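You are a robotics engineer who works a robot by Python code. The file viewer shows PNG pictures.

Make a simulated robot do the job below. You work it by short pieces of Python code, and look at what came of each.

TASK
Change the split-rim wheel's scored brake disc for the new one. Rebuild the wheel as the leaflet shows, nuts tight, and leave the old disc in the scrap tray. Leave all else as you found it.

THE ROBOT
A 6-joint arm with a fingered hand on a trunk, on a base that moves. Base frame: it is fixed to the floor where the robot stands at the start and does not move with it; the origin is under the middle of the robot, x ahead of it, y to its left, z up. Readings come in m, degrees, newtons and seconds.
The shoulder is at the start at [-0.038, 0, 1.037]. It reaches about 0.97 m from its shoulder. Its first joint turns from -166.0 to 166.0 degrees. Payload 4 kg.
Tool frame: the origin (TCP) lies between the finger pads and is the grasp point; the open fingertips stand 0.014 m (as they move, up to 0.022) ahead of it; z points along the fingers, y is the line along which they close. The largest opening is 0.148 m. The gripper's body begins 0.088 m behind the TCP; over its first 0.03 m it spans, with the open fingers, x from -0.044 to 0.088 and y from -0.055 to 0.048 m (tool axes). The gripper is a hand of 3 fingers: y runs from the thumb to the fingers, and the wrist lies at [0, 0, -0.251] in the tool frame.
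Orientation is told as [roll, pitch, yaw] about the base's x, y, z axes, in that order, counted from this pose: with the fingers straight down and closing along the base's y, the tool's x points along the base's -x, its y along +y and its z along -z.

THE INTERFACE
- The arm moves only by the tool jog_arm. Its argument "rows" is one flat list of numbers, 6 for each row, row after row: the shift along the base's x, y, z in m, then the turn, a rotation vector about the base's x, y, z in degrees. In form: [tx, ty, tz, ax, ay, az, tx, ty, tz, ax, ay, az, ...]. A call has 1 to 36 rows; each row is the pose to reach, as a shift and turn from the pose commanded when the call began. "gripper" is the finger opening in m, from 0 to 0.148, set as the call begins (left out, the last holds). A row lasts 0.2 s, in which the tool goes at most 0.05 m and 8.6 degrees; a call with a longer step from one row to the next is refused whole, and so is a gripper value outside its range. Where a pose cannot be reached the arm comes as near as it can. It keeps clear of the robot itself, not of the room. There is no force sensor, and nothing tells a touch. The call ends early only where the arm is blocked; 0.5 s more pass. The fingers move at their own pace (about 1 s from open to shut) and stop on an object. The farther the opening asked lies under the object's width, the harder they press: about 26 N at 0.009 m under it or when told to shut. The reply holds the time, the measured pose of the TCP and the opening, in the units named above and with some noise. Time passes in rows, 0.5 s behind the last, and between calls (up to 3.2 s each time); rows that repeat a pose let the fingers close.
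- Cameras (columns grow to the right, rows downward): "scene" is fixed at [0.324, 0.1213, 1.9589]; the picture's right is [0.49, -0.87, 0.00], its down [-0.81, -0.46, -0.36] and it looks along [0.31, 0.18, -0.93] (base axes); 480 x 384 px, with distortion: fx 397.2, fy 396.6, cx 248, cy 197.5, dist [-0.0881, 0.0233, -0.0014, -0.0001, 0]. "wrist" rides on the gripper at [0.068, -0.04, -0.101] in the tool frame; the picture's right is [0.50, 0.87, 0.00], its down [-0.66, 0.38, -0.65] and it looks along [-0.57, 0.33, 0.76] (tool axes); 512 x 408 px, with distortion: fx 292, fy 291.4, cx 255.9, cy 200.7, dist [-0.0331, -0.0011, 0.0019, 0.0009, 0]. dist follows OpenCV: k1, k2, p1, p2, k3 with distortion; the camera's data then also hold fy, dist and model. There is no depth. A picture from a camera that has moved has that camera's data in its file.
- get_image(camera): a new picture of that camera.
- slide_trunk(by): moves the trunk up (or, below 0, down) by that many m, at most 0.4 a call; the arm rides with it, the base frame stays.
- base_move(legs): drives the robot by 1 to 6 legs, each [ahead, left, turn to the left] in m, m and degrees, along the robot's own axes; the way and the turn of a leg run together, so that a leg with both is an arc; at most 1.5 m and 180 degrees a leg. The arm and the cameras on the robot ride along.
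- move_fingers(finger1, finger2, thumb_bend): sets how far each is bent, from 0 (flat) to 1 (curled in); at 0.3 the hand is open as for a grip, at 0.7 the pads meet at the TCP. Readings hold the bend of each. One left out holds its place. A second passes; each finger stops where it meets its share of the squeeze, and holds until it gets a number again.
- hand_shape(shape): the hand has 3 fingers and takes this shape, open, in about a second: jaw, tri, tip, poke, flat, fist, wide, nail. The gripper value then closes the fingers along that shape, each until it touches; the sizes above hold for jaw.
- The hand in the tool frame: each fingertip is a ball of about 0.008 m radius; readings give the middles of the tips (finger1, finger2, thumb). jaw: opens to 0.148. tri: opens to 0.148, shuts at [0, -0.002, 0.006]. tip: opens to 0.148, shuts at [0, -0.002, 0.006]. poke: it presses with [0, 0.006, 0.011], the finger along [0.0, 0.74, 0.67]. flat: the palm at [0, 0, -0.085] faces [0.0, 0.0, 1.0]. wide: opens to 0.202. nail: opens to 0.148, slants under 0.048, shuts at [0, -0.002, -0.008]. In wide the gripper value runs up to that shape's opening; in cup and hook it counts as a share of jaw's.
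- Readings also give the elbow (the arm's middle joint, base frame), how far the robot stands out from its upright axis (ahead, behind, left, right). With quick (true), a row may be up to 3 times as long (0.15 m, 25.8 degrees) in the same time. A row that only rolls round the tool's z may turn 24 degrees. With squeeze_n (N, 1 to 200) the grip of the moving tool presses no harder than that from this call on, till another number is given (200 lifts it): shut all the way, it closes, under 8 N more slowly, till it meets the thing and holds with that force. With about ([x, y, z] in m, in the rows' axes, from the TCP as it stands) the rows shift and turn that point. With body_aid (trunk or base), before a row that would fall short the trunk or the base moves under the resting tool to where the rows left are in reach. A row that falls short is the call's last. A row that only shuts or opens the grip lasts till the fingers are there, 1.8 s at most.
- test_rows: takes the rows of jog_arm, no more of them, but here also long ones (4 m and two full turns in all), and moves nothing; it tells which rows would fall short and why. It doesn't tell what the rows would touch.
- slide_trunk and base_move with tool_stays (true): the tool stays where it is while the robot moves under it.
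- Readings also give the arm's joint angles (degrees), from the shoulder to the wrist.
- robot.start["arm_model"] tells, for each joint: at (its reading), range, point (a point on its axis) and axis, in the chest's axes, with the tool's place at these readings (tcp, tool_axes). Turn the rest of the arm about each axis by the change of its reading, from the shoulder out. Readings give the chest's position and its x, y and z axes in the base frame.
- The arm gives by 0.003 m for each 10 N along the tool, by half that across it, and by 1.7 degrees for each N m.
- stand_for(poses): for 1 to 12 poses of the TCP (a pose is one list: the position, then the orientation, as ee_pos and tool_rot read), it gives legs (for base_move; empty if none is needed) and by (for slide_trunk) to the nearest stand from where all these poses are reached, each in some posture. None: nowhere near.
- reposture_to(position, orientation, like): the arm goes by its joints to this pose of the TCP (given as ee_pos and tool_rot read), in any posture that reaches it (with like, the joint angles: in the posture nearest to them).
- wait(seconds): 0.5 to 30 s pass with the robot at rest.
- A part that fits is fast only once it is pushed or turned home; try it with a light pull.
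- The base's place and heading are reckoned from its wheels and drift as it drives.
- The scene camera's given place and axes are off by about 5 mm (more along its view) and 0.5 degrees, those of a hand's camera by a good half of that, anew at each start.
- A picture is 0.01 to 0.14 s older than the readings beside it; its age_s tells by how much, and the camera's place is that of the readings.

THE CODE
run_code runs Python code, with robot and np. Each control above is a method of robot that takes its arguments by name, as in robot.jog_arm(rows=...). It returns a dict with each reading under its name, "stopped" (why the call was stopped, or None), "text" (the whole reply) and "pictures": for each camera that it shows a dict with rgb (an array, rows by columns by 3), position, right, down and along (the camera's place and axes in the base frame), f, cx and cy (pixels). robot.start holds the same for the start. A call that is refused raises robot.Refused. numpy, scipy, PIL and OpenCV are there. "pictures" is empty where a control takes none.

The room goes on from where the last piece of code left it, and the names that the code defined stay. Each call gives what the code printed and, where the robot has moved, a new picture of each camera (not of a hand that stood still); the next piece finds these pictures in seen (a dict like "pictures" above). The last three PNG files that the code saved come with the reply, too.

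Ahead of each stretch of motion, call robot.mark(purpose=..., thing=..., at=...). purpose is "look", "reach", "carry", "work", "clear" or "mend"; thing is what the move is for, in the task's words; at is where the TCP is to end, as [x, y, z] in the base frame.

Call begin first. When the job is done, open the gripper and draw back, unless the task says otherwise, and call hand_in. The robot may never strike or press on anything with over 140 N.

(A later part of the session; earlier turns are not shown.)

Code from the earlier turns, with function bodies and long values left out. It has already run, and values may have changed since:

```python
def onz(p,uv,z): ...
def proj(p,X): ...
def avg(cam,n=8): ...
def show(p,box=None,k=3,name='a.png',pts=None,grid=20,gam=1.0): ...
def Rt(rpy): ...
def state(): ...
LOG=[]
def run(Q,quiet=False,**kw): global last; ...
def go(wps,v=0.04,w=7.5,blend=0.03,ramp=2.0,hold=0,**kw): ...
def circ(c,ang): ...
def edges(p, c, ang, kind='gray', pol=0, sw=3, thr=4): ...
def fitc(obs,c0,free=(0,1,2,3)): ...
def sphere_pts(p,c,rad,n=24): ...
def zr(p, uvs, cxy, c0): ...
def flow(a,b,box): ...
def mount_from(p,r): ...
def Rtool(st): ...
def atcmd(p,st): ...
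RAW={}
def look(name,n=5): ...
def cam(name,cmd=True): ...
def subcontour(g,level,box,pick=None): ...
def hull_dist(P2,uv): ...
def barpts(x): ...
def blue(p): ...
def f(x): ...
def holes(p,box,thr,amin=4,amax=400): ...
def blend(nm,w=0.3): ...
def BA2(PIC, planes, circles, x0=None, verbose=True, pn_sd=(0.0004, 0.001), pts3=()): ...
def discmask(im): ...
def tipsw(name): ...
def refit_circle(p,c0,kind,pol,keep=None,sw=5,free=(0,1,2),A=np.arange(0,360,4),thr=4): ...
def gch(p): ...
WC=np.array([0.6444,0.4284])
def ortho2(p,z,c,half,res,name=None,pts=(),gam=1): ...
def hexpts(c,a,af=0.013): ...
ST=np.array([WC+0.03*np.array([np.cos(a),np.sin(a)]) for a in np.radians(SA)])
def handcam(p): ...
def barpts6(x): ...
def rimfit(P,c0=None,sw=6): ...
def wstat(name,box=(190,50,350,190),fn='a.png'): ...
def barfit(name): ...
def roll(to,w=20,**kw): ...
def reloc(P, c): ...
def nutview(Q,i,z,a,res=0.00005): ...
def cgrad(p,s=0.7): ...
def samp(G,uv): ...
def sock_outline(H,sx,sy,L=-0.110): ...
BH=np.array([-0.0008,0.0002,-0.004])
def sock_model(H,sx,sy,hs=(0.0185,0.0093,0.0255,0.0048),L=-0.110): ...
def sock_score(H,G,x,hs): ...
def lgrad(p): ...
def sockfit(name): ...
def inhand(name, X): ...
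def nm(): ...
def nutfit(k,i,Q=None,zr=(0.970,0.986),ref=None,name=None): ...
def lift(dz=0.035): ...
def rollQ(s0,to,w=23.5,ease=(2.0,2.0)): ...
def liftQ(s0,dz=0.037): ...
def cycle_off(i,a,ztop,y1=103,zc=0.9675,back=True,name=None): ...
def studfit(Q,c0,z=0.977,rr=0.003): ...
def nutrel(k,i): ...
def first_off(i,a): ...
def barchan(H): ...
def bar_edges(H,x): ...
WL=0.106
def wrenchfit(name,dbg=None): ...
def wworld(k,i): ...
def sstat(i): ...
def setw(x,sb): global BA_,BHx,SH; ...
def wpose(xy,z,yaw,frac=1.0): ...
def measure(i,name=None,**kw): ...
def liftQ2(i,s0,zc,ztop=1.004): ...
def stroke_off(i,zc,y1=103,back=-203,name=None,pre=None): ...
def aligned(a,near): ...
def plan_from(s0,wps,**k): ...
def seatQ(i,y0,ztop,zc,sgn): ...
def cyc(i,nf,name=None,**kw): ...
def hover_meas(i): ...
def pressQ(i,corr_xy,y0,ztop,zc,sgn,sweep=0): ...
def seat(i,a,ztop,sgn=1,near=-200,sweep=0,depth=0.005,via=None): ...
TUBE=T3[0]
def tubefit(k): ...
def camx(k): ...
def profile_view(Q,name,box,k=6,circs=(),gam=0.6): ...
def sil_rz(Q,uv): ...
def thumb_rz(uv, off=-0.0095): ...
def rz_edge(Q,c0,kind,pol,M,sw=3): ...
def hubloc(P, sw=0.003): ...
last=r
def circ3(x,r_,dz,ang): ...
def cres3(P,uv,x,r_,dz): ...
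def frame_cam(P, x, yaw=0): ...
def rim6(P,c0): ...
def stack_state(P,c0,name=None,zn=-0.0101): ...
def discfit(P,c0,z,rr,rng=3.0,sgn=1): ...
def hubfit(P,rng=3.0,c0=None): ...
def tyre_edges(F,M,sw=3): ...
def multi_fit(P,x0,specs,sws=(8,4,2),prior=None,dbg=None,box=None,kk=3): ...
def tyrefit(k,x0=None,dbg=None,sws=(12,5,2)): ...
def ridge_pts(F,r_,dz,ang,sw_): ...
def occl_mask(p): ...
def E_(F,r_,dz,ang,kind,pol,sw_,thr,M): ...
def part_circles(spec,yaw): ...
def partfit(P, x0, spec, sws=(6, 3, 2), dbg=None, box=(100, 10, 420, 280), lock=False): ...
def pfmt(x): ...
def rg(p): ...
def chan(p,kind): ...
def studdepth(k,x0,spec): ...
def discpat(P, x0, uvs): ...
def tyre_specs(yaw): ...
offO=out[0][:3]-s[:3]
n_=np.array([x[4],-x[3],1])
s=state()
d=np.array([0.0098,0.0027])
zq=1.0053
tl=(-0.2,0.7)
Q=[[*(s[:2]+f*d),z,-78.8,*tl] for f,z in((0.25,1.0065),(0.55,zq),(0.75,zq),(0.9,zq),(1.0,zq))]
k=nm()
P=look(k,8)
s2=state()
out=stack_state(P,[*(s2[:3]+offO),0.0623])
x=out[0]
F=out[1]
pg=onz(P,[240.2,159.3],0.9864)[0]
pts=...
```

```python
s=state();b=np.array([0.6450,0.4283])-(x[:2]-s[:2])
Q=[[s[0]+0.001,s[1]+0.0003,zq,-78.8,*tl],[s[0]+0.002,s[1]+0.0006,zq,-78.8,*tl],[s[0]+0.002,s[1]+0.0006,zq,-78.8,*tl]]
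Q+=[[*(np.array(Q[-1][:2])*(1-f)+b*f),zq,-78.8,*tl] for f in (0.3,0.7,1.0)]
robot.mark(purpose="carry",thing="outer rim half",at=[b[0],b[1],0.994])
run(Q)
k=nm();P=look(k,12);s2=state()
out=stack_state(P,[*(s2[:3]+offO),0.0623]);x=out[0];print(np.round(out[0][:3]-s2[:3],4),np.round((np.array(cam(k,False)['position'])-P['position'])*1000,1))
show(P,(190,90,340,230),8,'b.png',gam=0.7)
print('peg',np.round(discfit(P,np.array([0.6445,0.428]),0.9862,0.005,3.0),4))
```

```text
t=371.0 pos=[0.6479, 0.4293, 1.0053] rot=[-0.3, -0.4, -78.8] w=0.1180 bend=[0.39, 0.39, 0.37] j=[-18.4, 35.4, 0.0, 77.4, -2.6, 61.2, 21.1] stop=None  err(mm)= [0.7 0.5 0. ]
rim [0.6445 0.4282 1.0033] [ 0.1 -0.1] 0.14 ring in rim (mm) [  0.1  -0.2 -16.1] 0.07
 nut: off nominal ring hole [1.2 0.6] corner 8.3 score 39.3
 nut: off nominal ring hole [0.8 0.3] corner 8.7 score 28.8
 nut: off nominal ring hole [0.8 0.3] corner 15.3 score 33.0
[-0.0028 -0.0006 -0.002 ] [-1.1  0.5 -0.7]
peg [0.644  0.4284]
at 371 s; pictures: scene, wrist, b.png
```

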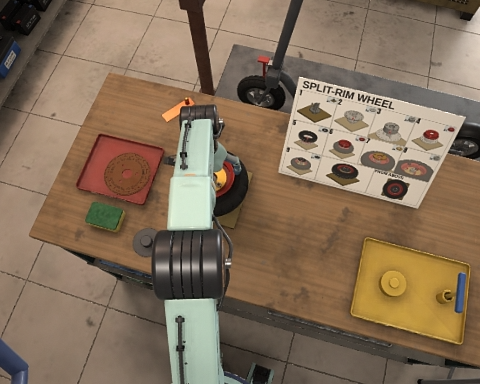

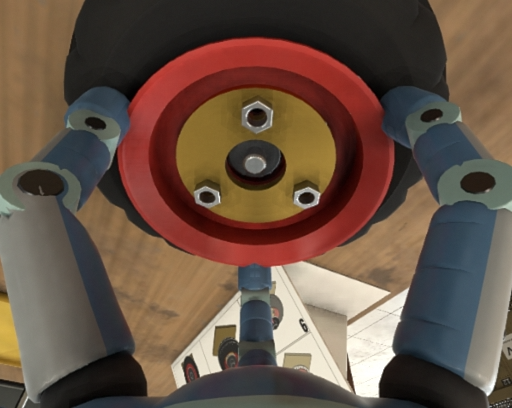

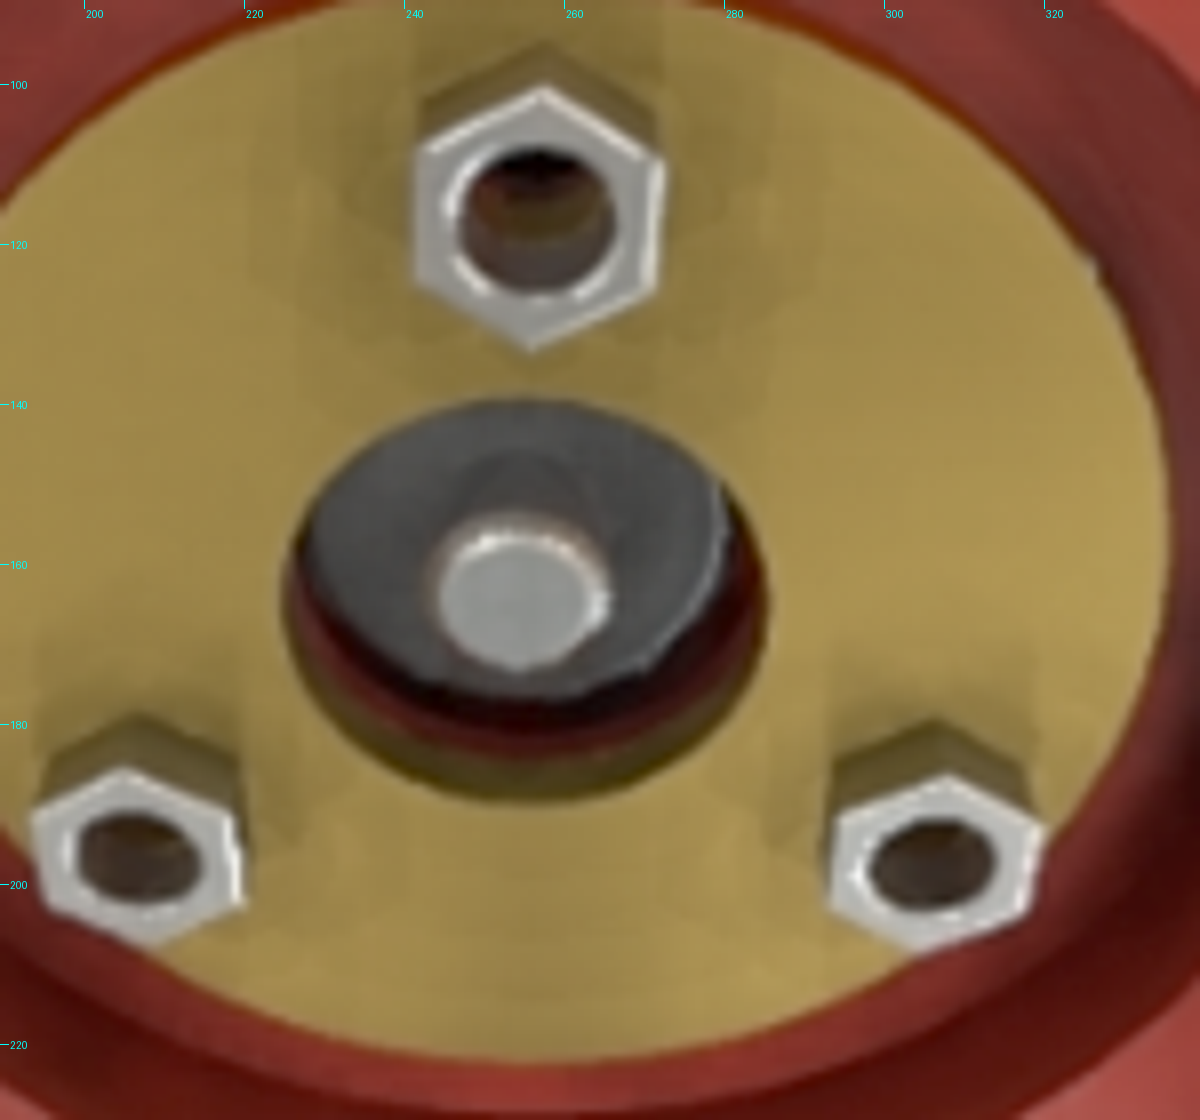

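```python
s=state();b=s[:2]+[-0.0011,0.0]
run([[*b,z,-78.8,*tl] for z in (1.0045,1.0025,1.0005,0.9985)])
k=nm();P=look(k,10);s2=state()
out=stack_state(P,[*(s2[:3]+offO),0.0623]);x=out[0];print(np.round(out[0][:3]-s2[:3],4),np.round((np.array(cam(k,False)['position'])-P['position'])*1000,1))
show(P,(190,90,340,230),8,'b.png',gam=0.7)
```

```text
t=372.2 pos=[0.6473, 0.4295, 0.9983] rot=[-0.7, -0.3, -78.8] w=0.1180 bend=[0.39, 0.4, 0.37] j=[-18.3, 36.0, 0.0, 77.6, -2.5, 60.8, 21.0] stop=None  err(mm)= [ 1.2  0.7 -0.2]
rim [0.6434 0.4284 0.9967] [ 0.1 -0.3] 0.1 ring in rim (mm) [  0.1  -0.2 -16.2] 0.09
 nut: off nominal ring hole [0.9 0.7] corner 8.5 score 39.2
 nut: off nominal ring hole [0.9 0.3] corner 7.8 score 29.6
 nut: off nominal ring hole [0.9 0.3] corner 8.0 score 33.5
[-0.0027 -0.0004 -0.0018] [ 1.8  0.4 -0.2]
at 372 s; pictures: scene, wrist, b.png
```

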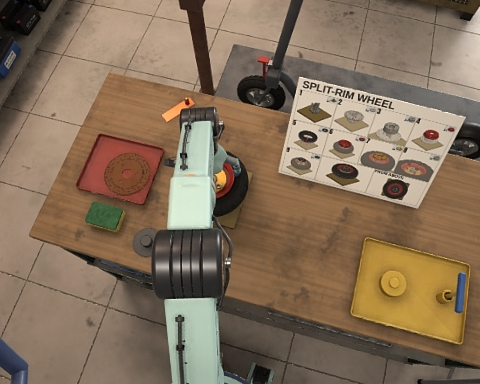

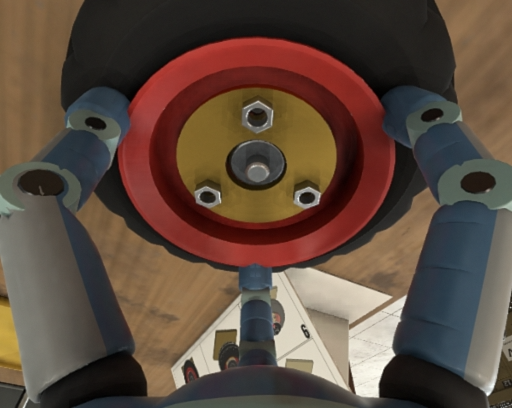

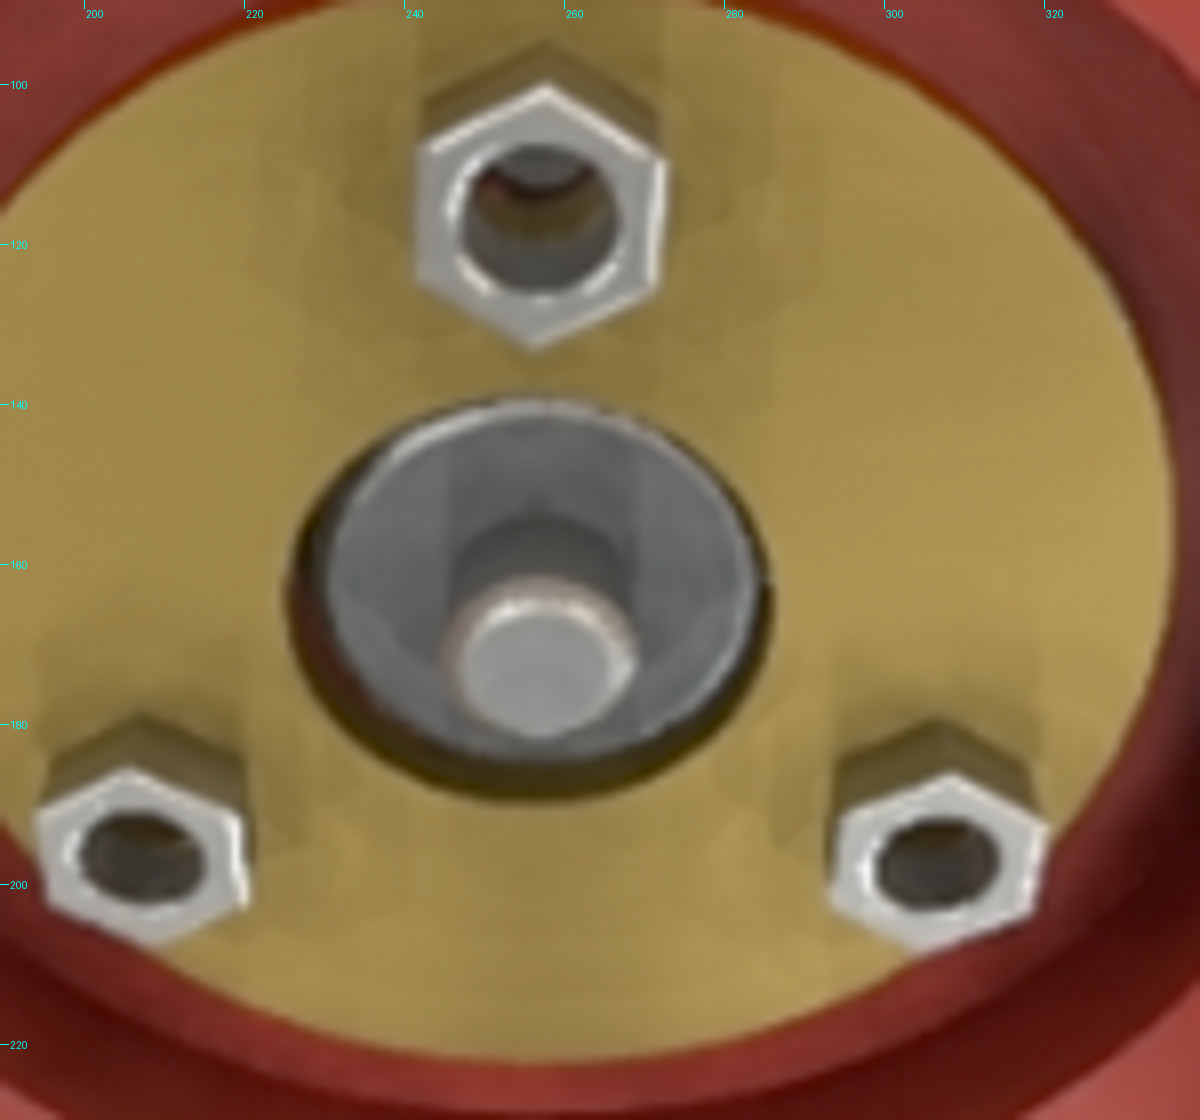

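```python
run([[*b,z,-78.8,*tl] for z in (0.9965,0.9945,0.993,0.9915)])
k=nm();P=look(k,10);s2=state()
out=stack_state(P,[*(s2[:3]+offO),0.0623]);x=out[0];print(np.round(out[0][:3]-s2[:3],4),np.round((np.array(cam(k,False)['position'])-P['position'])*1000,1))
show(P,(190,90,340,230),8,'b.png',gam=0.7)
```

```text
t=373.3 pos=[0.6472, 0.4283, 0.9975] rot=[-0.3, -0.4, -78.7] w=0.1174 bend=[0.39, 0.4, 0.37] j=[-18.4, 36.0, 0.0, 77.8, -2.6, 60.3, 21.2] stop=None  err(mm)= [ 1.1 -0.5  6. ]
rim [0.6431 0.4285 0.9898] [ 0.1 -0.4] 0.1 ring in rim (mm) [  0.1  -0.1 -16.2] 0.1
 nut: off nominal ring hole [1.  0.8] corner 12.1 score 40.1
 nut: off nominal ring hole [0.7 0.3] corner 8.4 score 29.3
 nut: off nominal ring hole [0.8 0.2] corner 11.8 score 34.9
[-0.003  -0.0003 -0.0017] [-0.7 -0.4  4.9]
at 373 s; pictures: scene, wrist, b.png
```

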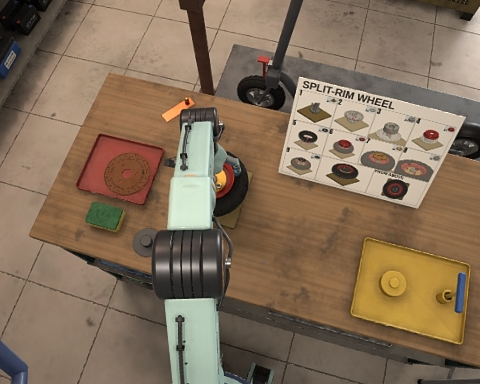

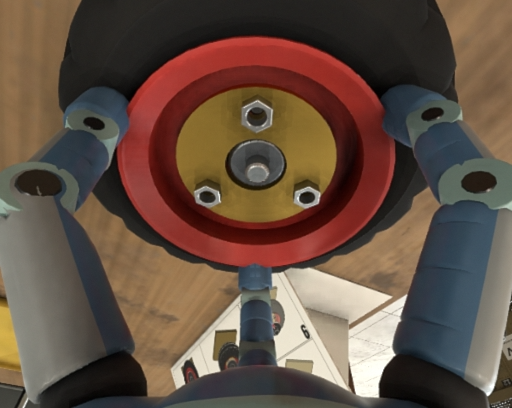

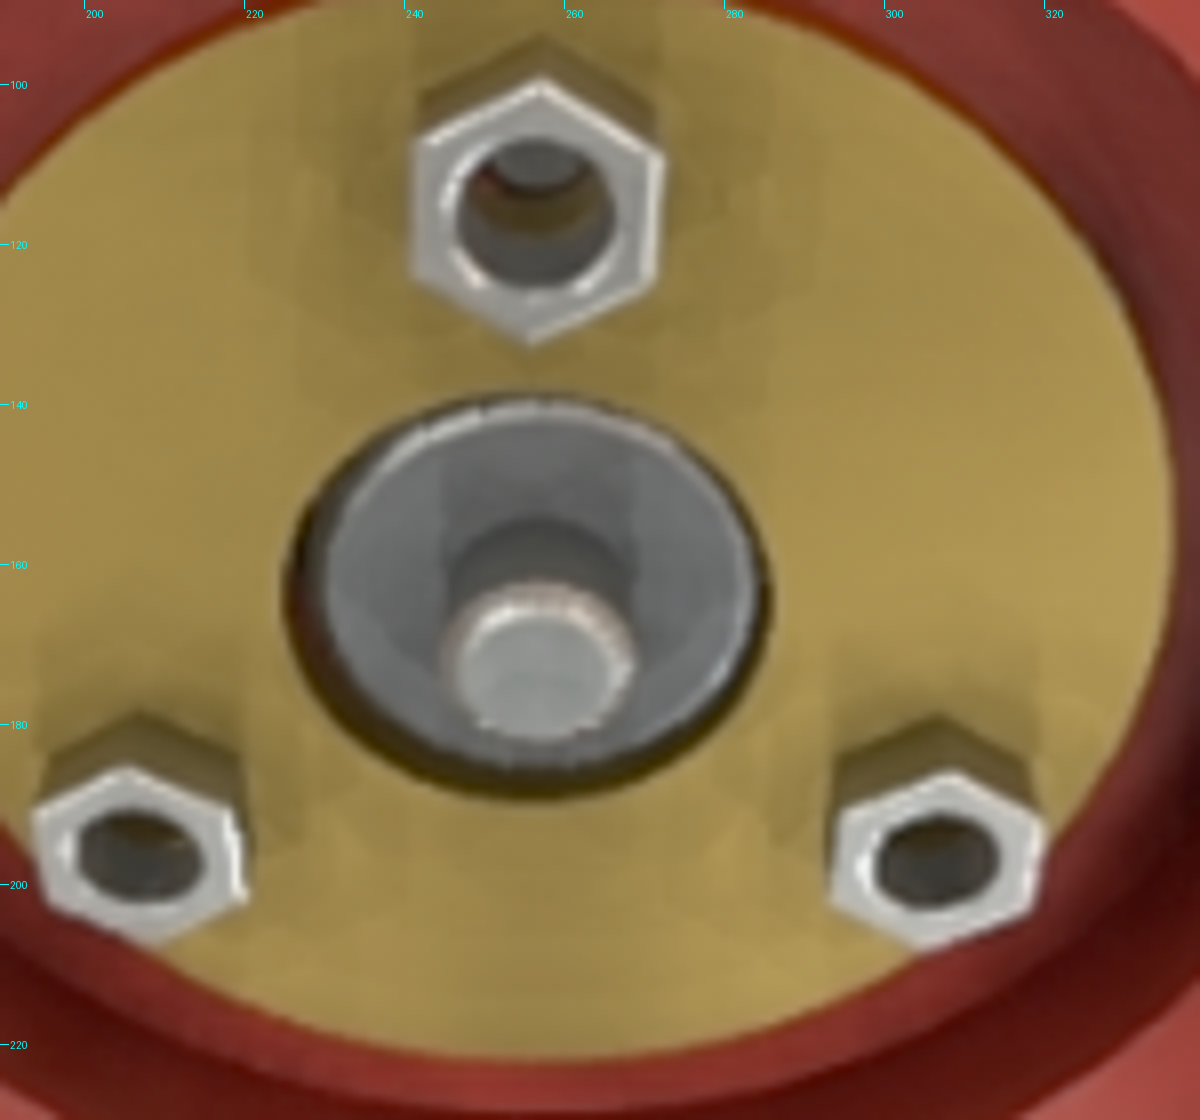

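```python
F=out[1]
for dz in (0.0045,0.0055):
    pg=onz(P,[256.7,173.2],0.9862-dz)[0];print(dz,np.round(pg,4),'rim-peg',np.round((x[:2]-pg[:2])*1000,1))
e=edges(P,[0.644,0.4285,0.9723,0.0133],np.arange(0,360,6),'b',-1,2.5,3);c,m=fitc([(P,e)],[0.644,0.4285,0.9723,0.0133],free=(0,1,3));print('spigot',np.round(c,4),m,len(e))
n_=np.array([x[4],-x[3],1]);nb=x[:2]-0.016*n_[:2]+out[3][:,:2]
print('nuts-studs',np.round((nb-(ST-WC+c[:2]))*1000,1))
print(last['fingertips'],RAW[list(RAW)[-2]]['r']['fingertips'])
```

```text
0.0045 [0.643  0.4298 0.9817] rim-peg [ 0.  -1.4]
0.0055 [0.6435 0.4293 0.9807] rim-peg [-0.4 -0.8]
spigot [0.6436 0.4291 0.9723 0.0137] 0.14390875398710476 58
nuts-studs [[ 0.7  0. ]
 [ 0.4 -0.5]
 [ 0.5 -0.5]]
[[0.0574, 0.0299, 0.0065], [-0.0575, 0.0294, 0.0061], [-0.0007, -0.0697, 0.0075]] [[0.0574, 0.0299, 0.0065], [-0.0572, 0.0304, 0.007], [0.0, -0.0687, 0.0073]]
at 373 s; pictures: none, as the robot has not moved
```

```python
run([[b[0]+0.0002,b[1]+0.0002,0.9965,-78.8,*tl]],quiet=True)
robot.mark(purpose="clear",thing="outer rim half",at=[b[0],b[1],1.0])
s=state();run([s,s+[0,0,0.002,0,0,0]],gripper=0.135,squeeze_n=200)
k=nm();P=look(k,10);s2=state()
show(P,(170,70,350,230),7,'b.png',gam=0.7)
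try:
    out=stack_state(P,[0.644,0.4285,0.9835,0.0623],'a.png',zn=-0.006);x=out[0]
except Exception as ex: print(ex)
print(np.round((np.array(cam(k,False)['position'])-P['position'])*1000,1))
```

```text
t=375.5 pos=[0.6478, 0.4292, 0.9992] rot=[-0.7, -0.4, -78.8] w=0.1381 bend=[0.35, 0.36, 0.33] j=[-18.4, 36.0, 0.0, 77.4, -2.6, 61.0, 21.2] stop=None  err(mm)= [1.5 0.2 0.7]
rim [0.6447 0.4294 0.9837] [0.1 0. ] 0.08 ring in rim (mm) [ -0.   -0.1 -16.2] 0.08
 nut: off nominal ring hole [ 0.5 -0.2] corner 11.9 score 40.6
 nut: off nominal ring hole [-0.2 -0.2] corner 9.3 score 29.1
 nut: off nominal ring hole [-0.  -0.5] corner 12.3 score 34.1
[0.3 0.6 0.9]
at 376 s; pictures: scene, wrist, b.png, a.png
```

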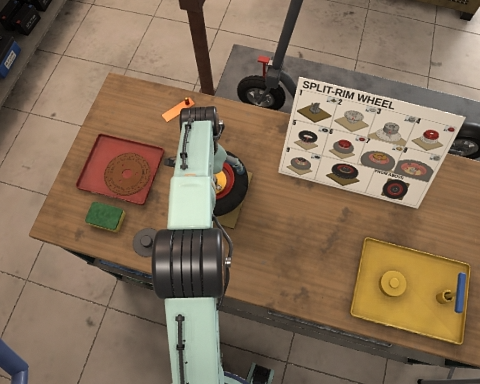

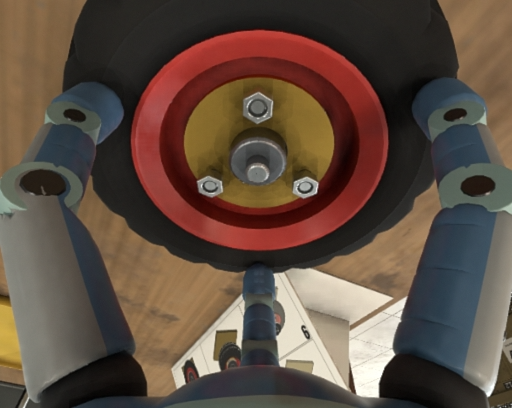

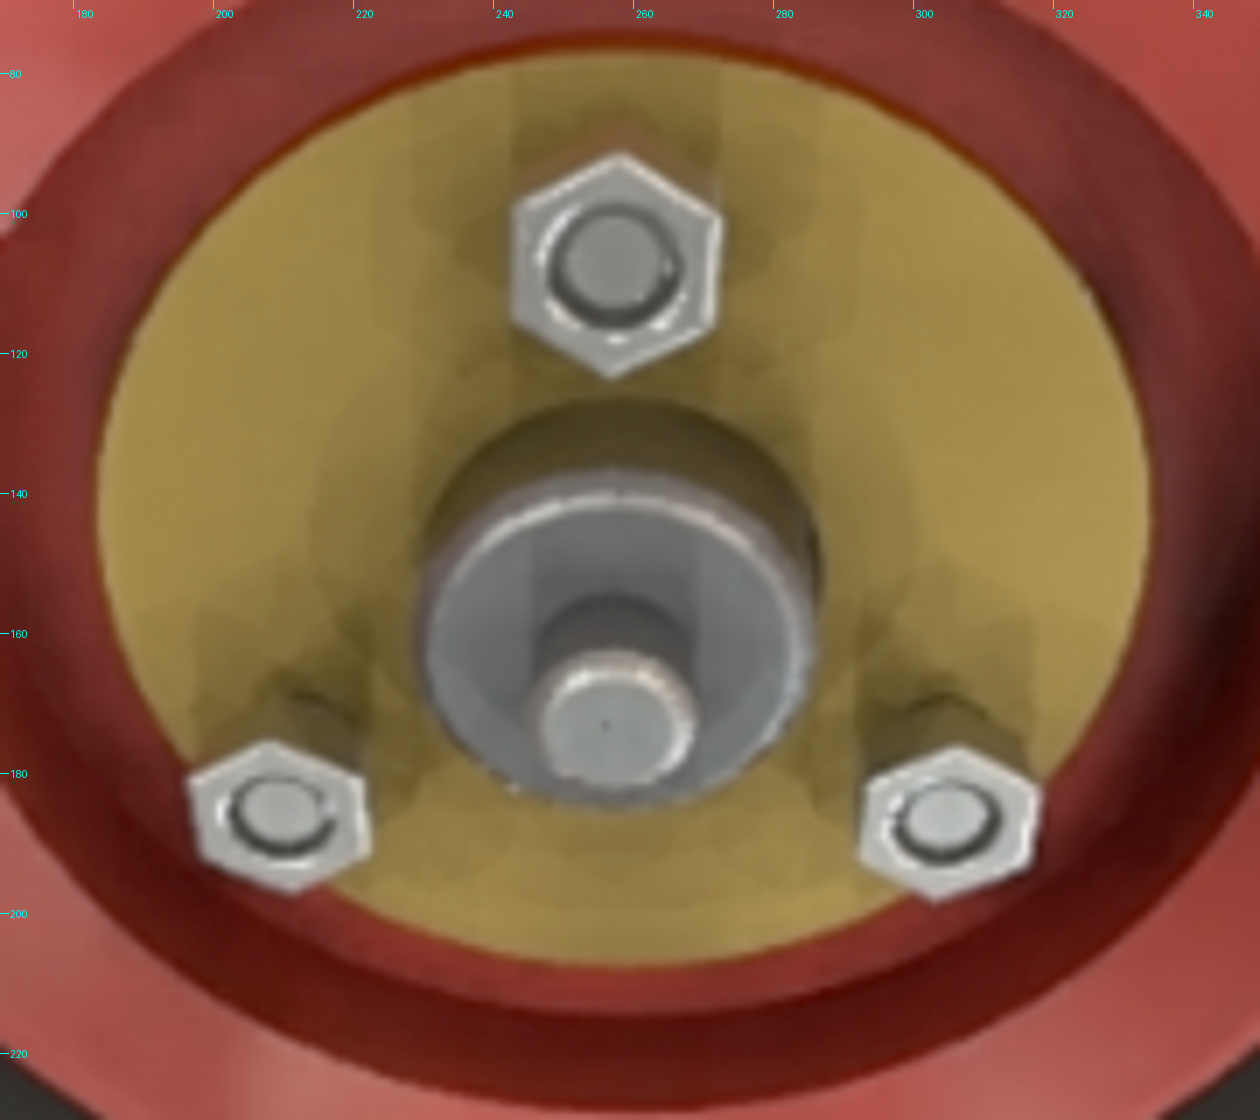

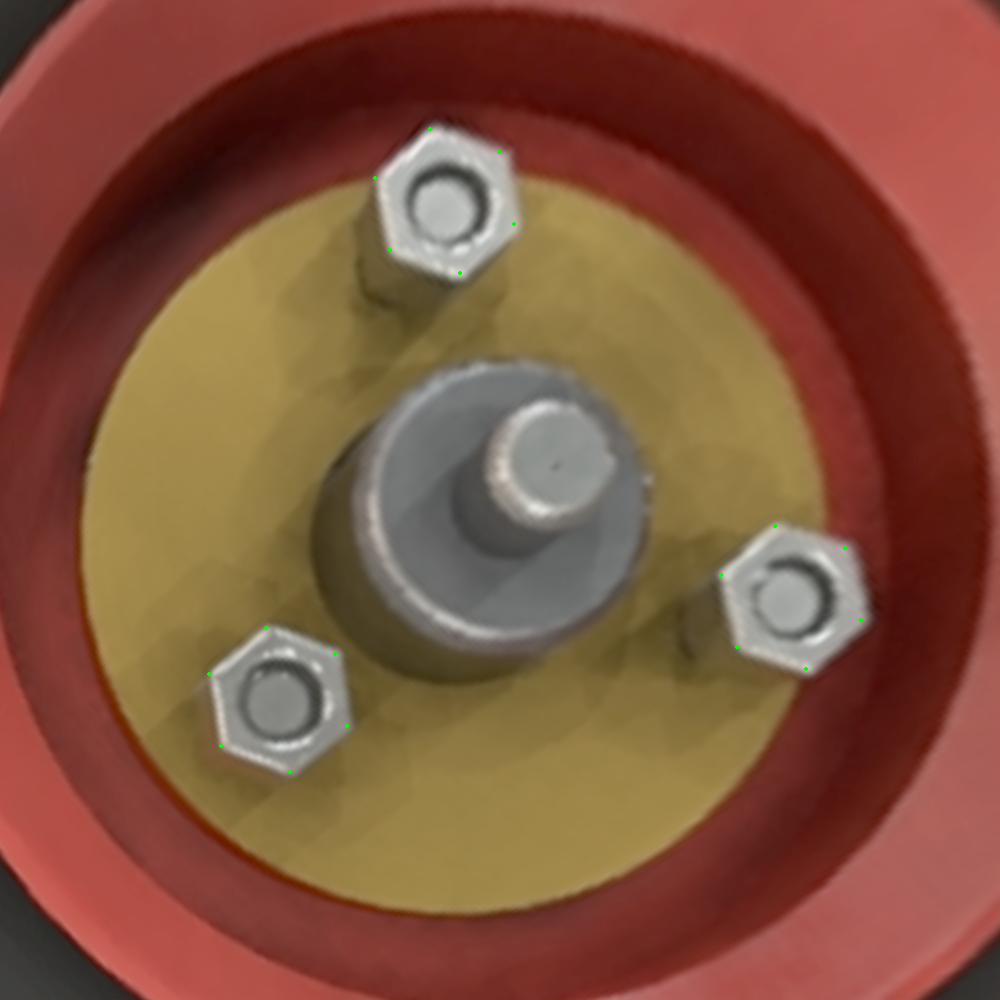

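```python
for i,(st,r) in enumerate(LOG):
    if i<75 or (r['time_s']>205 and r['time_s']<245): print(i,r['time_s'],np.round(st,4).tolist(),np.round((np.array(r['ee_pos'])-st[:3])*1000,1).tolist(),r['tool_rot'],r['bend'])
print([ (q,RAW[q]['r']['time_s']) for q in list(RAW)[:40]])
```

```text
, 0.4354, 1.0769, -150.0, 0.0, 0.0] [0.8, 2.4, 1.9] [-0.2, 0.0, -150.0] [0.6, 0.61, 0.7]
19 42.1 [0.6723, 0.4354, 1.0769, 100.0, 0.0, 0.0] [1.8, 0.6, 2.9] [-0.3, 0.2, 99.8] [0.61, 0.61, 0.7]
20 43.5 [0.6723, 0.4354, 1.1169, 100.0, 0.0, 0.0] [0.7, 0.2, -1.1] [0.0, 0.1, 99.9] [0.61, 0.61, 0.7]
21 47.2 [0.6723, 0.4354, 1.1169, -207.0, 0.0, 0.0] [1.3, -0.5, -1.7] [0.0, -0.2, 152.9] [0.61, 0.61, 0.7]
22 49.4 [0.6731, 0.4355, 1.0774, -193.0, 0.0, -0.0] [2.3, 0.2, 1.6] [-0.3, -0.1, 166.8] [0.61, 0.61, 0.7]
23 52.9 [0.6731, 0.4355, 1.0774, 101.0, 0.0, -0.0] [1.8, 0.1, 1.8] [-0.2, 0.1, 100.7] [0.62, 0.62, 0.7]
24 54.1 [0.6731, 0.4355, 1.1124, 101.0, 0.0, -0.0] [0.6, 0.6, -1.5] [0.1, 0.0, 100.9] [0.62, 0.62, 0.7]
25 57.4 [0.6731, 0.4355, 1.1124, -205.0, 0.0, -0.0] [0.7, 0.5, -1.1] [-0.1, -0.2, 155.1] [0.62, 0.62, 0.7]
26 63.1 [0.673, 0.4354, 1.1147, 102.0, 0.0, -0.0] [-2.0, 0.4, -0.3] [-0.2, -0.1, 101.8] [0.63, 0.63, 0.7]
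27 66.7 [0.673, 0.4354, 1.1147, -205.0, 0.0, -0.0] [0.1, 1.3, -0.6] [0.1, 0.0, 155.1] [0.63, 0.63, 0.7]
28 72.3 [0.6731, 0.4355, 1.1148, 102.0, 0.0, -0.0] [-0.5, 0.7, -0.4] [-0.1, -0.4, 101.8] [0.63, 0.63, 0.7]
29 75.8 [0.6731, 0.4355, 1.1148, -205.0, 0.0, -0.0] [1.4, 0.4, -0.6] [-0.1, -0.2, 154.9] [0.63, 0.63, 0.7]
30 81.4 [0.6731, 0.4354, 1.1148, 102.0, 0.0, -0.0] [0.5, -0.6, -0.1] [0.1, 0.0, 101.9] [0.64, 0.64, 0.7]
31 84.7 [0.6731, 0.4354, 1.1148, -205.0, 0.0, -0.0] [1.1, -0.0, 0.5] [0.1, -0.2, 155.0] [0.64, 0.64, 0.7]
32 90.4 [0.6739, 0.436, 1.1149, 101.0, 0.0, -0.0] [0.2, 0.5, -0.6] [-0.2, -0.1, 101.1] [0.64, 0.64, 0.7]
33 93.7 [0.6739, 0.436, 1.1149, -203.0, 0.0, -0.0] [0.4, 0.1, -0.6] [0.1, -0.3, 157.2] [0.64, 0.64, 0.7]
34 97.0 [0.6239, 0.4521, 1.0776, -157.0, 0.0, -0.0] [0.6, 2.3, 3.0] [-0.2, -0.1, -157.3] [0.64, 0.64, 0.7]
35 99.2 [0.6239, 0.4521, 1.0766, -118.0, 0.0, -0.0] [0.8, 1.7, 0.2] [0.1, -0.1, -118.1] [0.64, 0.63, 0.7]
36 101.2 [0.6214, 0.4527, 1.0815, -124.9944, 0.0, -0.0] [0.3, 1.0, -1.3] [-0.1, -0.1, -125.1] [0.55, 0.55, 0.6]
37 109.7 [0.6248, 0.4517, 1.1178, -203.0, 0.0, 0.0] [1.1, -0.4, -0.1] [0.1, -0.4, 156.9] [0.62, 0.62, 0.7]
38 111.6 [0.6248, 0.4517, 1.0841, -188.7595, 0.0, 0.0] [0.1, 0.8, -0.1] [-0.3, -0.3, 171.2] [0.62, 0.62, 0.7]
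39 119.1 [0.6248, 0.4517, 1.1196, -203.0, 0.0, 0.0] [1.4, 0.7, -1.2] [0.1, -0.3, 157.0] [0.63, 0.62, 0.7]
40 121.2 [0.6248, 0.4517, 1.0854, -185.9914, 0.0, 0.0] [1.4, -0.1, 5.1] [-0.5, 0.0, 174.2] [0.63, 0.63, 0.69]
41 122.2 [0.6221, 0.45, 1.0943, -200.0, 4.0978, -2.5499] [0.6, 0.8, -0.8] [-4.7, 1.1, 159.8] [0.63, 0.63, 0.69]
42 124.5 [0.6248, 0.4517, 1.0858, -169.0, 0.0, 0.0] [1.0, 0.8, 0.5] [-0.2, -0.3, -169.0] [0.63, 0.63, 0.69]
43 131.8 [0.6248, 0.4517, 1.1188, -203.0, 0.0, 0.0] [0.6, -0.4, -0.0] [-0.1, -0.2, 157.1] [0.63, 0.63, 0.69]
44 132.6 [0.622, 0.4497, 1.0949, -198.6536, 3.166, -2.5619] [0.6, 0.8, 0.3] [-3.8, 1.4, 161.6] [0.63, 0.63, 0.69]
45 134.7 [0.6248, 0.4517, 1.0848, -182.6536, 0.0, 0.0] [-0.4, 1.1, -0.2] [-0.4, 0.0, 177.3] [0.63, 0.63, 0.69]
46 142.1 [0.6248, 0.4517, 1.1201, -203.0, 0.0, 0.0] [1.1, -0.4, 0.9] [-0.2, -0.1, 157.1] [0.64, 0.63, 0.69]
47 143.0 [0.6218, 0.4497, 1.0951, -202.0073, 2.8039, -2.9355] [0.3, -1.6, -0.5] [-3.9, 1.5, 157.9] [0.64, 0.63, 0.69]
48 144.7 [0.6248, 0.4517, 1.0881, -186.0073, 0.0, 0.0] [0.1, 1.1, 0.4] [-0.2, -0.4, 174.0] [0.64, 0.63, 0.69]
49 152.0 [0.6248, 0.4517, 1.1253, -203.0, 0.0, 0.0] [-1.2, -1.1, 0.1] [-0.2, -0.1, 156.9] [0.64, 0.64, 0.69]
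50 153.1 [0.6217, 0.4497, 1.0957, -202.3945, 2.6571, -3.0661] [0.8, 0.4, 0.0] [-3.5, 1.7, 157.6] [0.64, 0.64, 0.69]
51 154.8 [0.6248, 0.4517, 1.0885, -186.3945, 0.0, 0.0] [0.9, 0.7, -1.5] [-0.1, -0.2, 173.4] [0.64, 0.64, 0.69]
52 162.1 [0.6248, 0.4517, 1.1255, -203.0, 0.0, 0.0] [0.5, 1.5, 0.3] [0.1, -0.3, 157.2] [0.64, 0.64, 0.69]
53 163.6 [0.6319, 0.3983, 1.0953, -198.7461, 2.8511, -2.3846] [-1.6, -0.1, 0.6] [-3.3, 1.1, 161.1] [0.64, 0.64, 0.69]
54 165.1 [0.6349, 0.4007, 1.0833, -182.7461, 0.0, 0.0] [-0.9, -0.5, -0.1] [-0.1, 0.1, 176.9] [0.65, 0.64, 0.69]
55 166.5 [0.6349, 0.4007, 1.0833, -152.7461, 0.0, 0.0] [-0.9, -0.5, 0.1] [-0.4, -0.3, -152.8] [0.65, 0.64, 0.69]
56 173.5 [0.6349, 0.4007, 1.1255, -203.0, 0.0, 0.0] [0.5, -0.8, 0.9] [0.1, -0.4, 156.8] [0.65, 0.64, 0.69]
57 174.5 [0.6318, 0.3983, 1.0944, -204.8098, 2.9066, -2.0033] [0.1, -1.1, -0.4] [-3.5, 0.5, 155.5] [0.65, 0.64, 0.69]
58 176.2 [0.6349, 0.4007, 1.0845, -188.8098, 0.0, 0.0] [-0.9, -0.3, 0.1] [-0.3, 0.0, 171.0] [0.65, 0.64, 0.69]
59 183.6 [0.6349, 0.4007, 1.1246, -203.0, 0.0, 0.0] [0.3, -1.7, -0.8] [-0.1, 0.0, 157.1] [0.65, 0.64, 0.69]
60 184.7 [0.6318, 0.3985, 1.095, -204.0254, 2.6987, -2.6] [0.0, 1.4, -0.7] [-3.5, 1.3, 155.9] [0.65, 0.64, 0.69]
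61 186.3 [0.6349, 0.4007, 1.0863, -188.0254, 0.0, 0.0] [0.4, 0.1, -1.2] [0.0, -0.2, 172.0] [0.65, 0.64, 0.69]
62 193.7 [0.6349, 0.4007, 1.1253, -203.0, 0.0, 0.0] [-0.1, -0.6, -0.9] [0.2, 0.0, 157.1] [0.65, 0.64, 0.69]
63 194.8 [0.6317, 0.3996, 1.095, -203.6581, 2.8235, -3.1384] [0.5, -1.1, -0.7] [-4.0, 1.5, 156.2] [0.65, 0.64, 0.69]
64 196.3 [0.635, 0.4018, 1.0869, -187.6581, 0.0, 0.0] [1.2, 0.2, 1.1] [-0.1, -0.3, 172.4] [0.65, 0.64, 0.69]
65 203.7 [0.635, 0.4018, 1.1253, -203.0, 0.0, 0.0] [-1.1, -0.9, 0.0] [0.2, 0.1, 157.0] [0.65, 0.64, 0.69]
66 204.9 [0.6318, 0.3993, 1.0952, -201.0858, 3.0052, -3.0238] [-0.4, -0.7, 0.2] [-4.0, 1.6, 158.8] [0.65, 0.64, 0.69]
67 206.6 [0.635, 0.4018, 1.0881, -185.0858, 0.0, 0.0] [0.1, 0.1, -1.3] [-0.2, -0.3, 174.9] [0.65, 0.64, 0.69]
68 210.9 [0.635, 0.4018, 1.1255, 105.0, 0.0, 0.0] [-0.9, -0.6, 1.1] [-0.2, 0.1, 105.3] [0.65, 0.64, 0.69]
69 214.8 [0.6775, -0.2579, 1.0568, 15.8, -3.7671, 0.6395] [0.2, -0.1, -0.2] [-3.5, 1.4, 15.9] [0.65, 0.64, 0.69]
70 216.7 [0.6773, -0.2594, 1.0013, 15.8, -3.7671, 0.6395] [0.7, -0.5, 1.8] [-3.5, 1.4, 15.9] [0.65, 0.64, 0.69]
71 218.0 [0.6773, -0.2594, 1.0013, 15.8, -3.7671, 0.6395] [0.7, -0.5, 1.7] [-3.5, 1.4, 15.9] [0.49, 0.49, 0.49]
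72 222.1 [0.6447, 0.4299, 1.02, -78.8, 0.0, 0.0] [-1.6, -0.9, -0.9] [-0.2, -0.1, -78.9] [0.5, 0.49, 0.49]
73 223.5 [0.6464, 0.4298, 0.9834, -78.8, 0.0, 0.0] [-0.5, -0.1, -0.6] [-0.2, 0.0, -78.9] [0.55, 0.55, 0.55]
74 224.6 [0.6456, 0.4298, 0.9818, -78.8, 0.0, 0.0] [1.1, -0.9, 0.5] [0.3, -0.2, -78.8] [0.52, 0.52, 0.5]
75 227.1 [0.6456, 0.4298, 0.994, -78.8, 0.0, 0.0] [0.0, -1.2, 2.5] [0.2, -0.1, -78.8] [0.43, 0.42, 0.41]
76 228.2 [0.6452, 0.4293, 1.022, -78.8, 0.0, 0.0] [0.3, 0.2, -0.6] [0.0, -0.2, -78.7] [0.43, 0.42, 0.44]
77 230.7 [0.6406, 0.4281, 1.0058, -78.8, 0.3403, -2.2702] [0.2, -2.4, -0.9] [2.1, -0.2, -78.8] [0.3, 0.31, 0.3]
78 231.8 [0.6406, 0.4288, 1.0048, -78.8, 0.3403, -2.2702] [1.0, -0.2, 0.8] [2.1, -0.2, -78.8] [0.38, 0.39, 0.36]
79 233.3 [0.6406, 0.4288, 1.0348, -78.8, 0.0, 0.0] [-0.4, -0.8, 0.3] [-0.1, -0.4, -78.8] [0.39, 0.39, 0.37]
80 235.7 [0.47, 0.3803, 0.925, -78.8, -0.3, 1.3] [-1.6, -2.0, 0.0] [-1.5, -0.2, -78.9] [0.39, 0.39, 0.37]
81 237.0 [0.47, 0.3803, 0.9055, -78.8, -0.3, 1.3] [-0.9, -1.3, 0.3] [-1.5, -0.3, -78.9] [0.39, 0.39, 0.37]
82 238.1 [0.47, 0.3803, 0.9025, -78.8, -0.3, 1.3] [-0.6, -1.0, 2.9] [-1.5, -0.2, -78.9] [0.39, 0.39, 0.37]
83 239.0 [0.47, 0.3803, 0.9045, -78.8, -0.3, 1.3] [-0.6, -1.0, 0.8] [-1.5, -0.2, -78.9] [0.32, 0.32, 0.33]
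84 241.1 [0.6344, 0.4284, 1.05, -78.8, 0.0, 0.0] [-0.2, 0.1, -0.8] [-0.2, -0.3, -78.8] [0.32, 0.31, 0.32]
85 243.2 [0.6452, 0.4297, 0.9765, -78.8, 0.0, 0.0] [-0.1, -0.5, 0.1] [-0.1, -0.3, -78.8] [0.59, 0.59, 0.55]
[('W12', 22.7), ('W13', 25.0), ('W3', 6.1), ('W4', 7.9), ('W5', 9.2), ('W7', 11.9), ('W8', 13.1), ('W9', 15.4), ('W10', 16.9), ('W14', 27.1), ('W15', 28.3), ('W16', 29.6), ('W17', 33.2), ('W18', 34.6), ('W19', 35.8), ('W20', 37.0), ('W21', 38.9), ('W22', 42.1), ('W23', 43.5), ('W24', 47.2), ('W101', 49.4), ('W102', 52.9), ('W103', 54.1), ('W104', 57.4), ('W105', 66.7), ('W106', 75.8), ('W107', 84.7), ('W108', 84.7), ('W109', 93.7), ('W110', 97.0), ('W111', 99.2), ('W112', 100.4), ('W113', 102.3), ('W114', 109.7), ('W115', 111.6), ('W116', 119.1), ('W117', 121.2), ('W118', 122.2), ('W119', 124.5), ('W120', 131.8)]
at 376 s; pictures: none, as the robot has not moved
```

```python
for i,(st,r) in enumerate(LOG[:19]):
    print(i,r['time_s'],np.round(st,4).tolist(),np.round((np.array(r['ee_pos'])-st[:3])*1000,1).tolist(),r['tool_rot'],r['bend'],r['gripper_width'])
print(WL,BH,TUBE)
for q in list(RAW)[:14]: print(q,np.round(RAW[q]['st'],4),RAW[q]['r']['time_s'])
S=avg('scene',10);show(S,(390,240,480,340),10,'a.png')
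```

```text
0 6.1 [0.635, 0.25, 1.16, -45.0, 0.0, 0.0] [-0.5, -2.6, -1.1] [-0.1, -0.3, -45.1] [0.3, 0.3, 0.3] 0.148
1 7.9 [0.647, 0.43, 1.06, -60.0, 0.0, 0.0] [-1.2, -0.5, -0.3] [-0.2, -0.2, -60.1] [0.54, 0.54, 0.5] 0.0668
2 9.2 [0.648, 0.4282, 0.9955, -60.0, 0.0, 0.0] [0.0, -0.9, 1.2] [0.2, 0.0, -60.0] [0.59, 0.59, 0.57] 0.0469
3 10.3 [0.648, 0.4282, 0.9935, -60.0, 0.0, 0.0] [-1.3, -0.4, 3.2] [-0.1, 0.2, -59.9] [0.63, 0.65, 0.61] 0.0328
4 11.9 [0.648, 0.4282, 1.02, -60.0, 0.0, 0.0] [0.4, -1.8, -0.2] [0.0, -0.1, -60.0] [0.63, 0.65, 0.61] 0.0318
5 13.1 [0.635, 0.435, 1.09, -60.0, 0.0, 0.0] [-0.4, -0.1, -0.5] [0.1, -0.2, -60.0] [0.63, 0.65, 0.61] 0.0323
6 15.4 [0.4274, 0.5171, 0.955, -60.0, 0.0, 0.0] [-0.2, -2.2, 0.1] [0.0, -0.2, -60.0] [0.63, 0.66, 0.61] 0.0325
7 16.9 [0.4274, 0.5171, 0.897, -60.0, 0.0, 0.0] [-1.5, -2.2, 1.1] [0.0, -0.1, -60.0] [0.63, 0.66, 0.61] 0.0324
8 18.0 [0.4274, 0.5171, 0.892, -60.0, 0.0, 0.0] [-1.3, -1.9, 5.6] [-0.1, 0.1, -59.8] [0.64, 0.66, 0.61] 0.033
9 18.9 [0.4267, 0.5157, 0.897, -60.0, 0.0, 0.0] [0.9, 0.8, 1.2] [0.0, -0.1, -60.0] [0.57, 0.57, 0.54] 0.0571
10 22.7 [0.62, -0.1, 1.12, -112.0, 0.0, 0.0] [-1.6, -0.8, 1.9] [0.0, 0.2, -111.8] [0.55, 0.55, 0.55] 0.0556
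11 25.0 [0.676, -0.261, 1.045, -166.7, 0.0, 0.0] [0.1, 1.1, 0.0] [0.1, -0.3, -166.7] [0.55, 0.55, 0.55] 0.0556
12 27.1 [0.6753, -0.2622, 0.994, -166.8, 0.0, 0.0] [1.5, 1.5, 0.6] [0.0, -0.4, -166.7] [0.51, 0.51, 0.58] 0.0487
13 29.6 [0.6753, -0.2622, 1.05, -166.8, 0.0, 0.0] [0.3, 0.0, -0.5] [0.1, -0.3, -166.6] [0.59, 0.6, 0.7] 0.0193
14 33.2 [0.645, 0.39, 1.15, -190.0, 0.0, 0.0] [1.6, 2.8, -0.4] [0.2, -0.3, 170.3] [0.6, 0.6, 0.7] 0.0189
15 34.6 [0.6725, 0.4351, 1.0914, -205.0, 4.2525, -1.983] [0.6, -0.5, -0.1] [-4.6, -0.2, 154.9] [0.6, 0.61, 0.7] 0.0187
16 35.8 [0.6726, 0.4366, 1.0799, -205.0, 4.2525, -1.983] [-0.3, 0.6, 2.3] [-4.9, 0.0, 155.0] [0.6, 0.61, 0.7] 0.0184
17 37.0 [0.6724, 0.4361, 1.0799, -186.0, 4.6664, -0.4905] [1.1, 1.6, -0.6] [-4.5, -0.1, 173.7] [0.6, 0.61, 0.7] 0.0189
18 38.9 [0.6723, 0.4354, 1.0769, -150.0, 0.0, 0.0] [0.8, 2.4, 1.9] [-0.2, 0.0, -150.0] [0.6, 0.61, 0.7] 0.0189
0.106 [-0.0008  0.0002 -0.004 ] [ 0.6764 -0.2617  0.9228]
W12 [   0.62   -0.1     1.12 -112.      0.      0.  ] 22.7
W13 [   0.676   -0.261    1.045 -166.7      0.       0.   ] 25.0
W3 [  0.6343   0.2486   1.16   -45.       0.       0.    ] 6.1
W4 [  0.6463   0.4286   1.06   -60.       0.       0.    ] 7.9
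W5 [  0.6473   0.4268   0.9955 -60.       0.       0.    ] 9.2
W7 [  0.6473   0.4268   1.02   -60.       0.       0.    ] 11.9
W8 [  0.6343   0.4336   1.09   -60.       0.       0.    ] 13.1
W9 [  0.4267   0.5157   0.955  -60.       0.       0.    ] 15.4
W10 [  0.4267   0.5157   0.897  -60.       0.       0.    ] 16.9
W14 [   0.6753   -0.2622    0.994  -166.8       0.        0.    ] 27.1
W15 [   0.6753   -0.2622    0.994  -166.8       0.        0.    ] 28.3
W16 [   0.6753   -0.2622    1.05   -166.8       0.        0.    ] 29.6
W17 [   0.645    0.39     1.15  -190.       0.       0.   ] 33.2
W18 [   0.6725    0.4351    1.0914 -205.        4.2525   -1.983 ] 34.6
at 376 s; pictures: a.png
```

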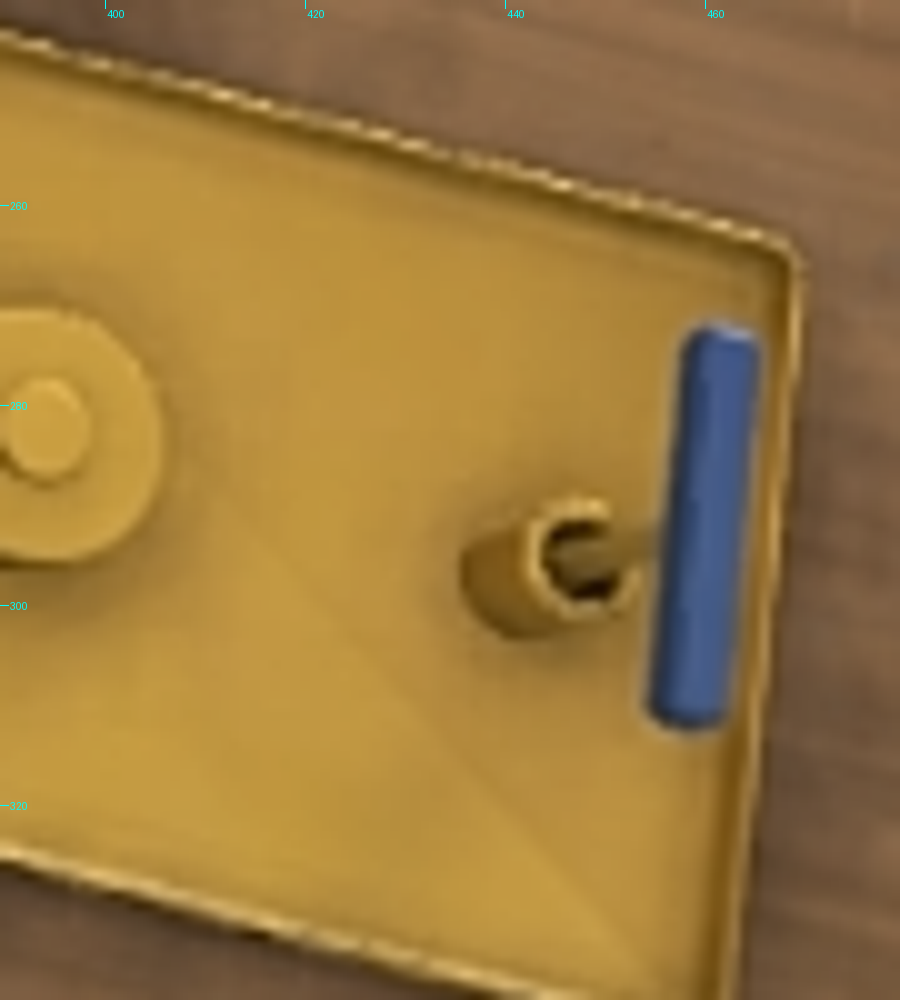

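```python
s=state()
robot.mark(purpose="clear",thing="outer rim half",at=[s[0],s[1]-0.01,1.03])
go([[s[0],s[1],1.015,-78.8,0,0],[s[0],s[1]-0.012,1.032,-76,0,0]],v=0.03,blend=0.008,ramp=1,quiet=True)
robot.mark(purpose="reach",thing="wrench",at=[0.6755,-0.2624,0.995])
go([[0.665,0.1,1.075,-30,0,0],[0.6755,-0.2624,1.075,13.2,0,0],[0.6755,-0.2624,1.035,13.2,0,0]],v=0.048,blend=0.035,ramp=2.5,gripper=0.069)
k=nm();P=look(k,6)
H=handcam(RAW[k]);x0=np.r_[0,0,0.990-1.035,0,0,0]
show(P,(130,20,400,260),4,'a.png',pts=proj(H,barpts6(x0)))
```

```text
t=380.2 pos=[0.6773, -0.2603, 1.0346] rot=[0.1, -0.3, 13.4] w=0.0685 bend=[0.52, 0.51, 0.51] j=[49.8, 48.3, 0.0, 51.7, 5.7, 75.7, -141.5] stop=None  err(mm)= [ 1.8  2.1 -0.4]
at 380 s; pictures: scene, wrist, a.png
```

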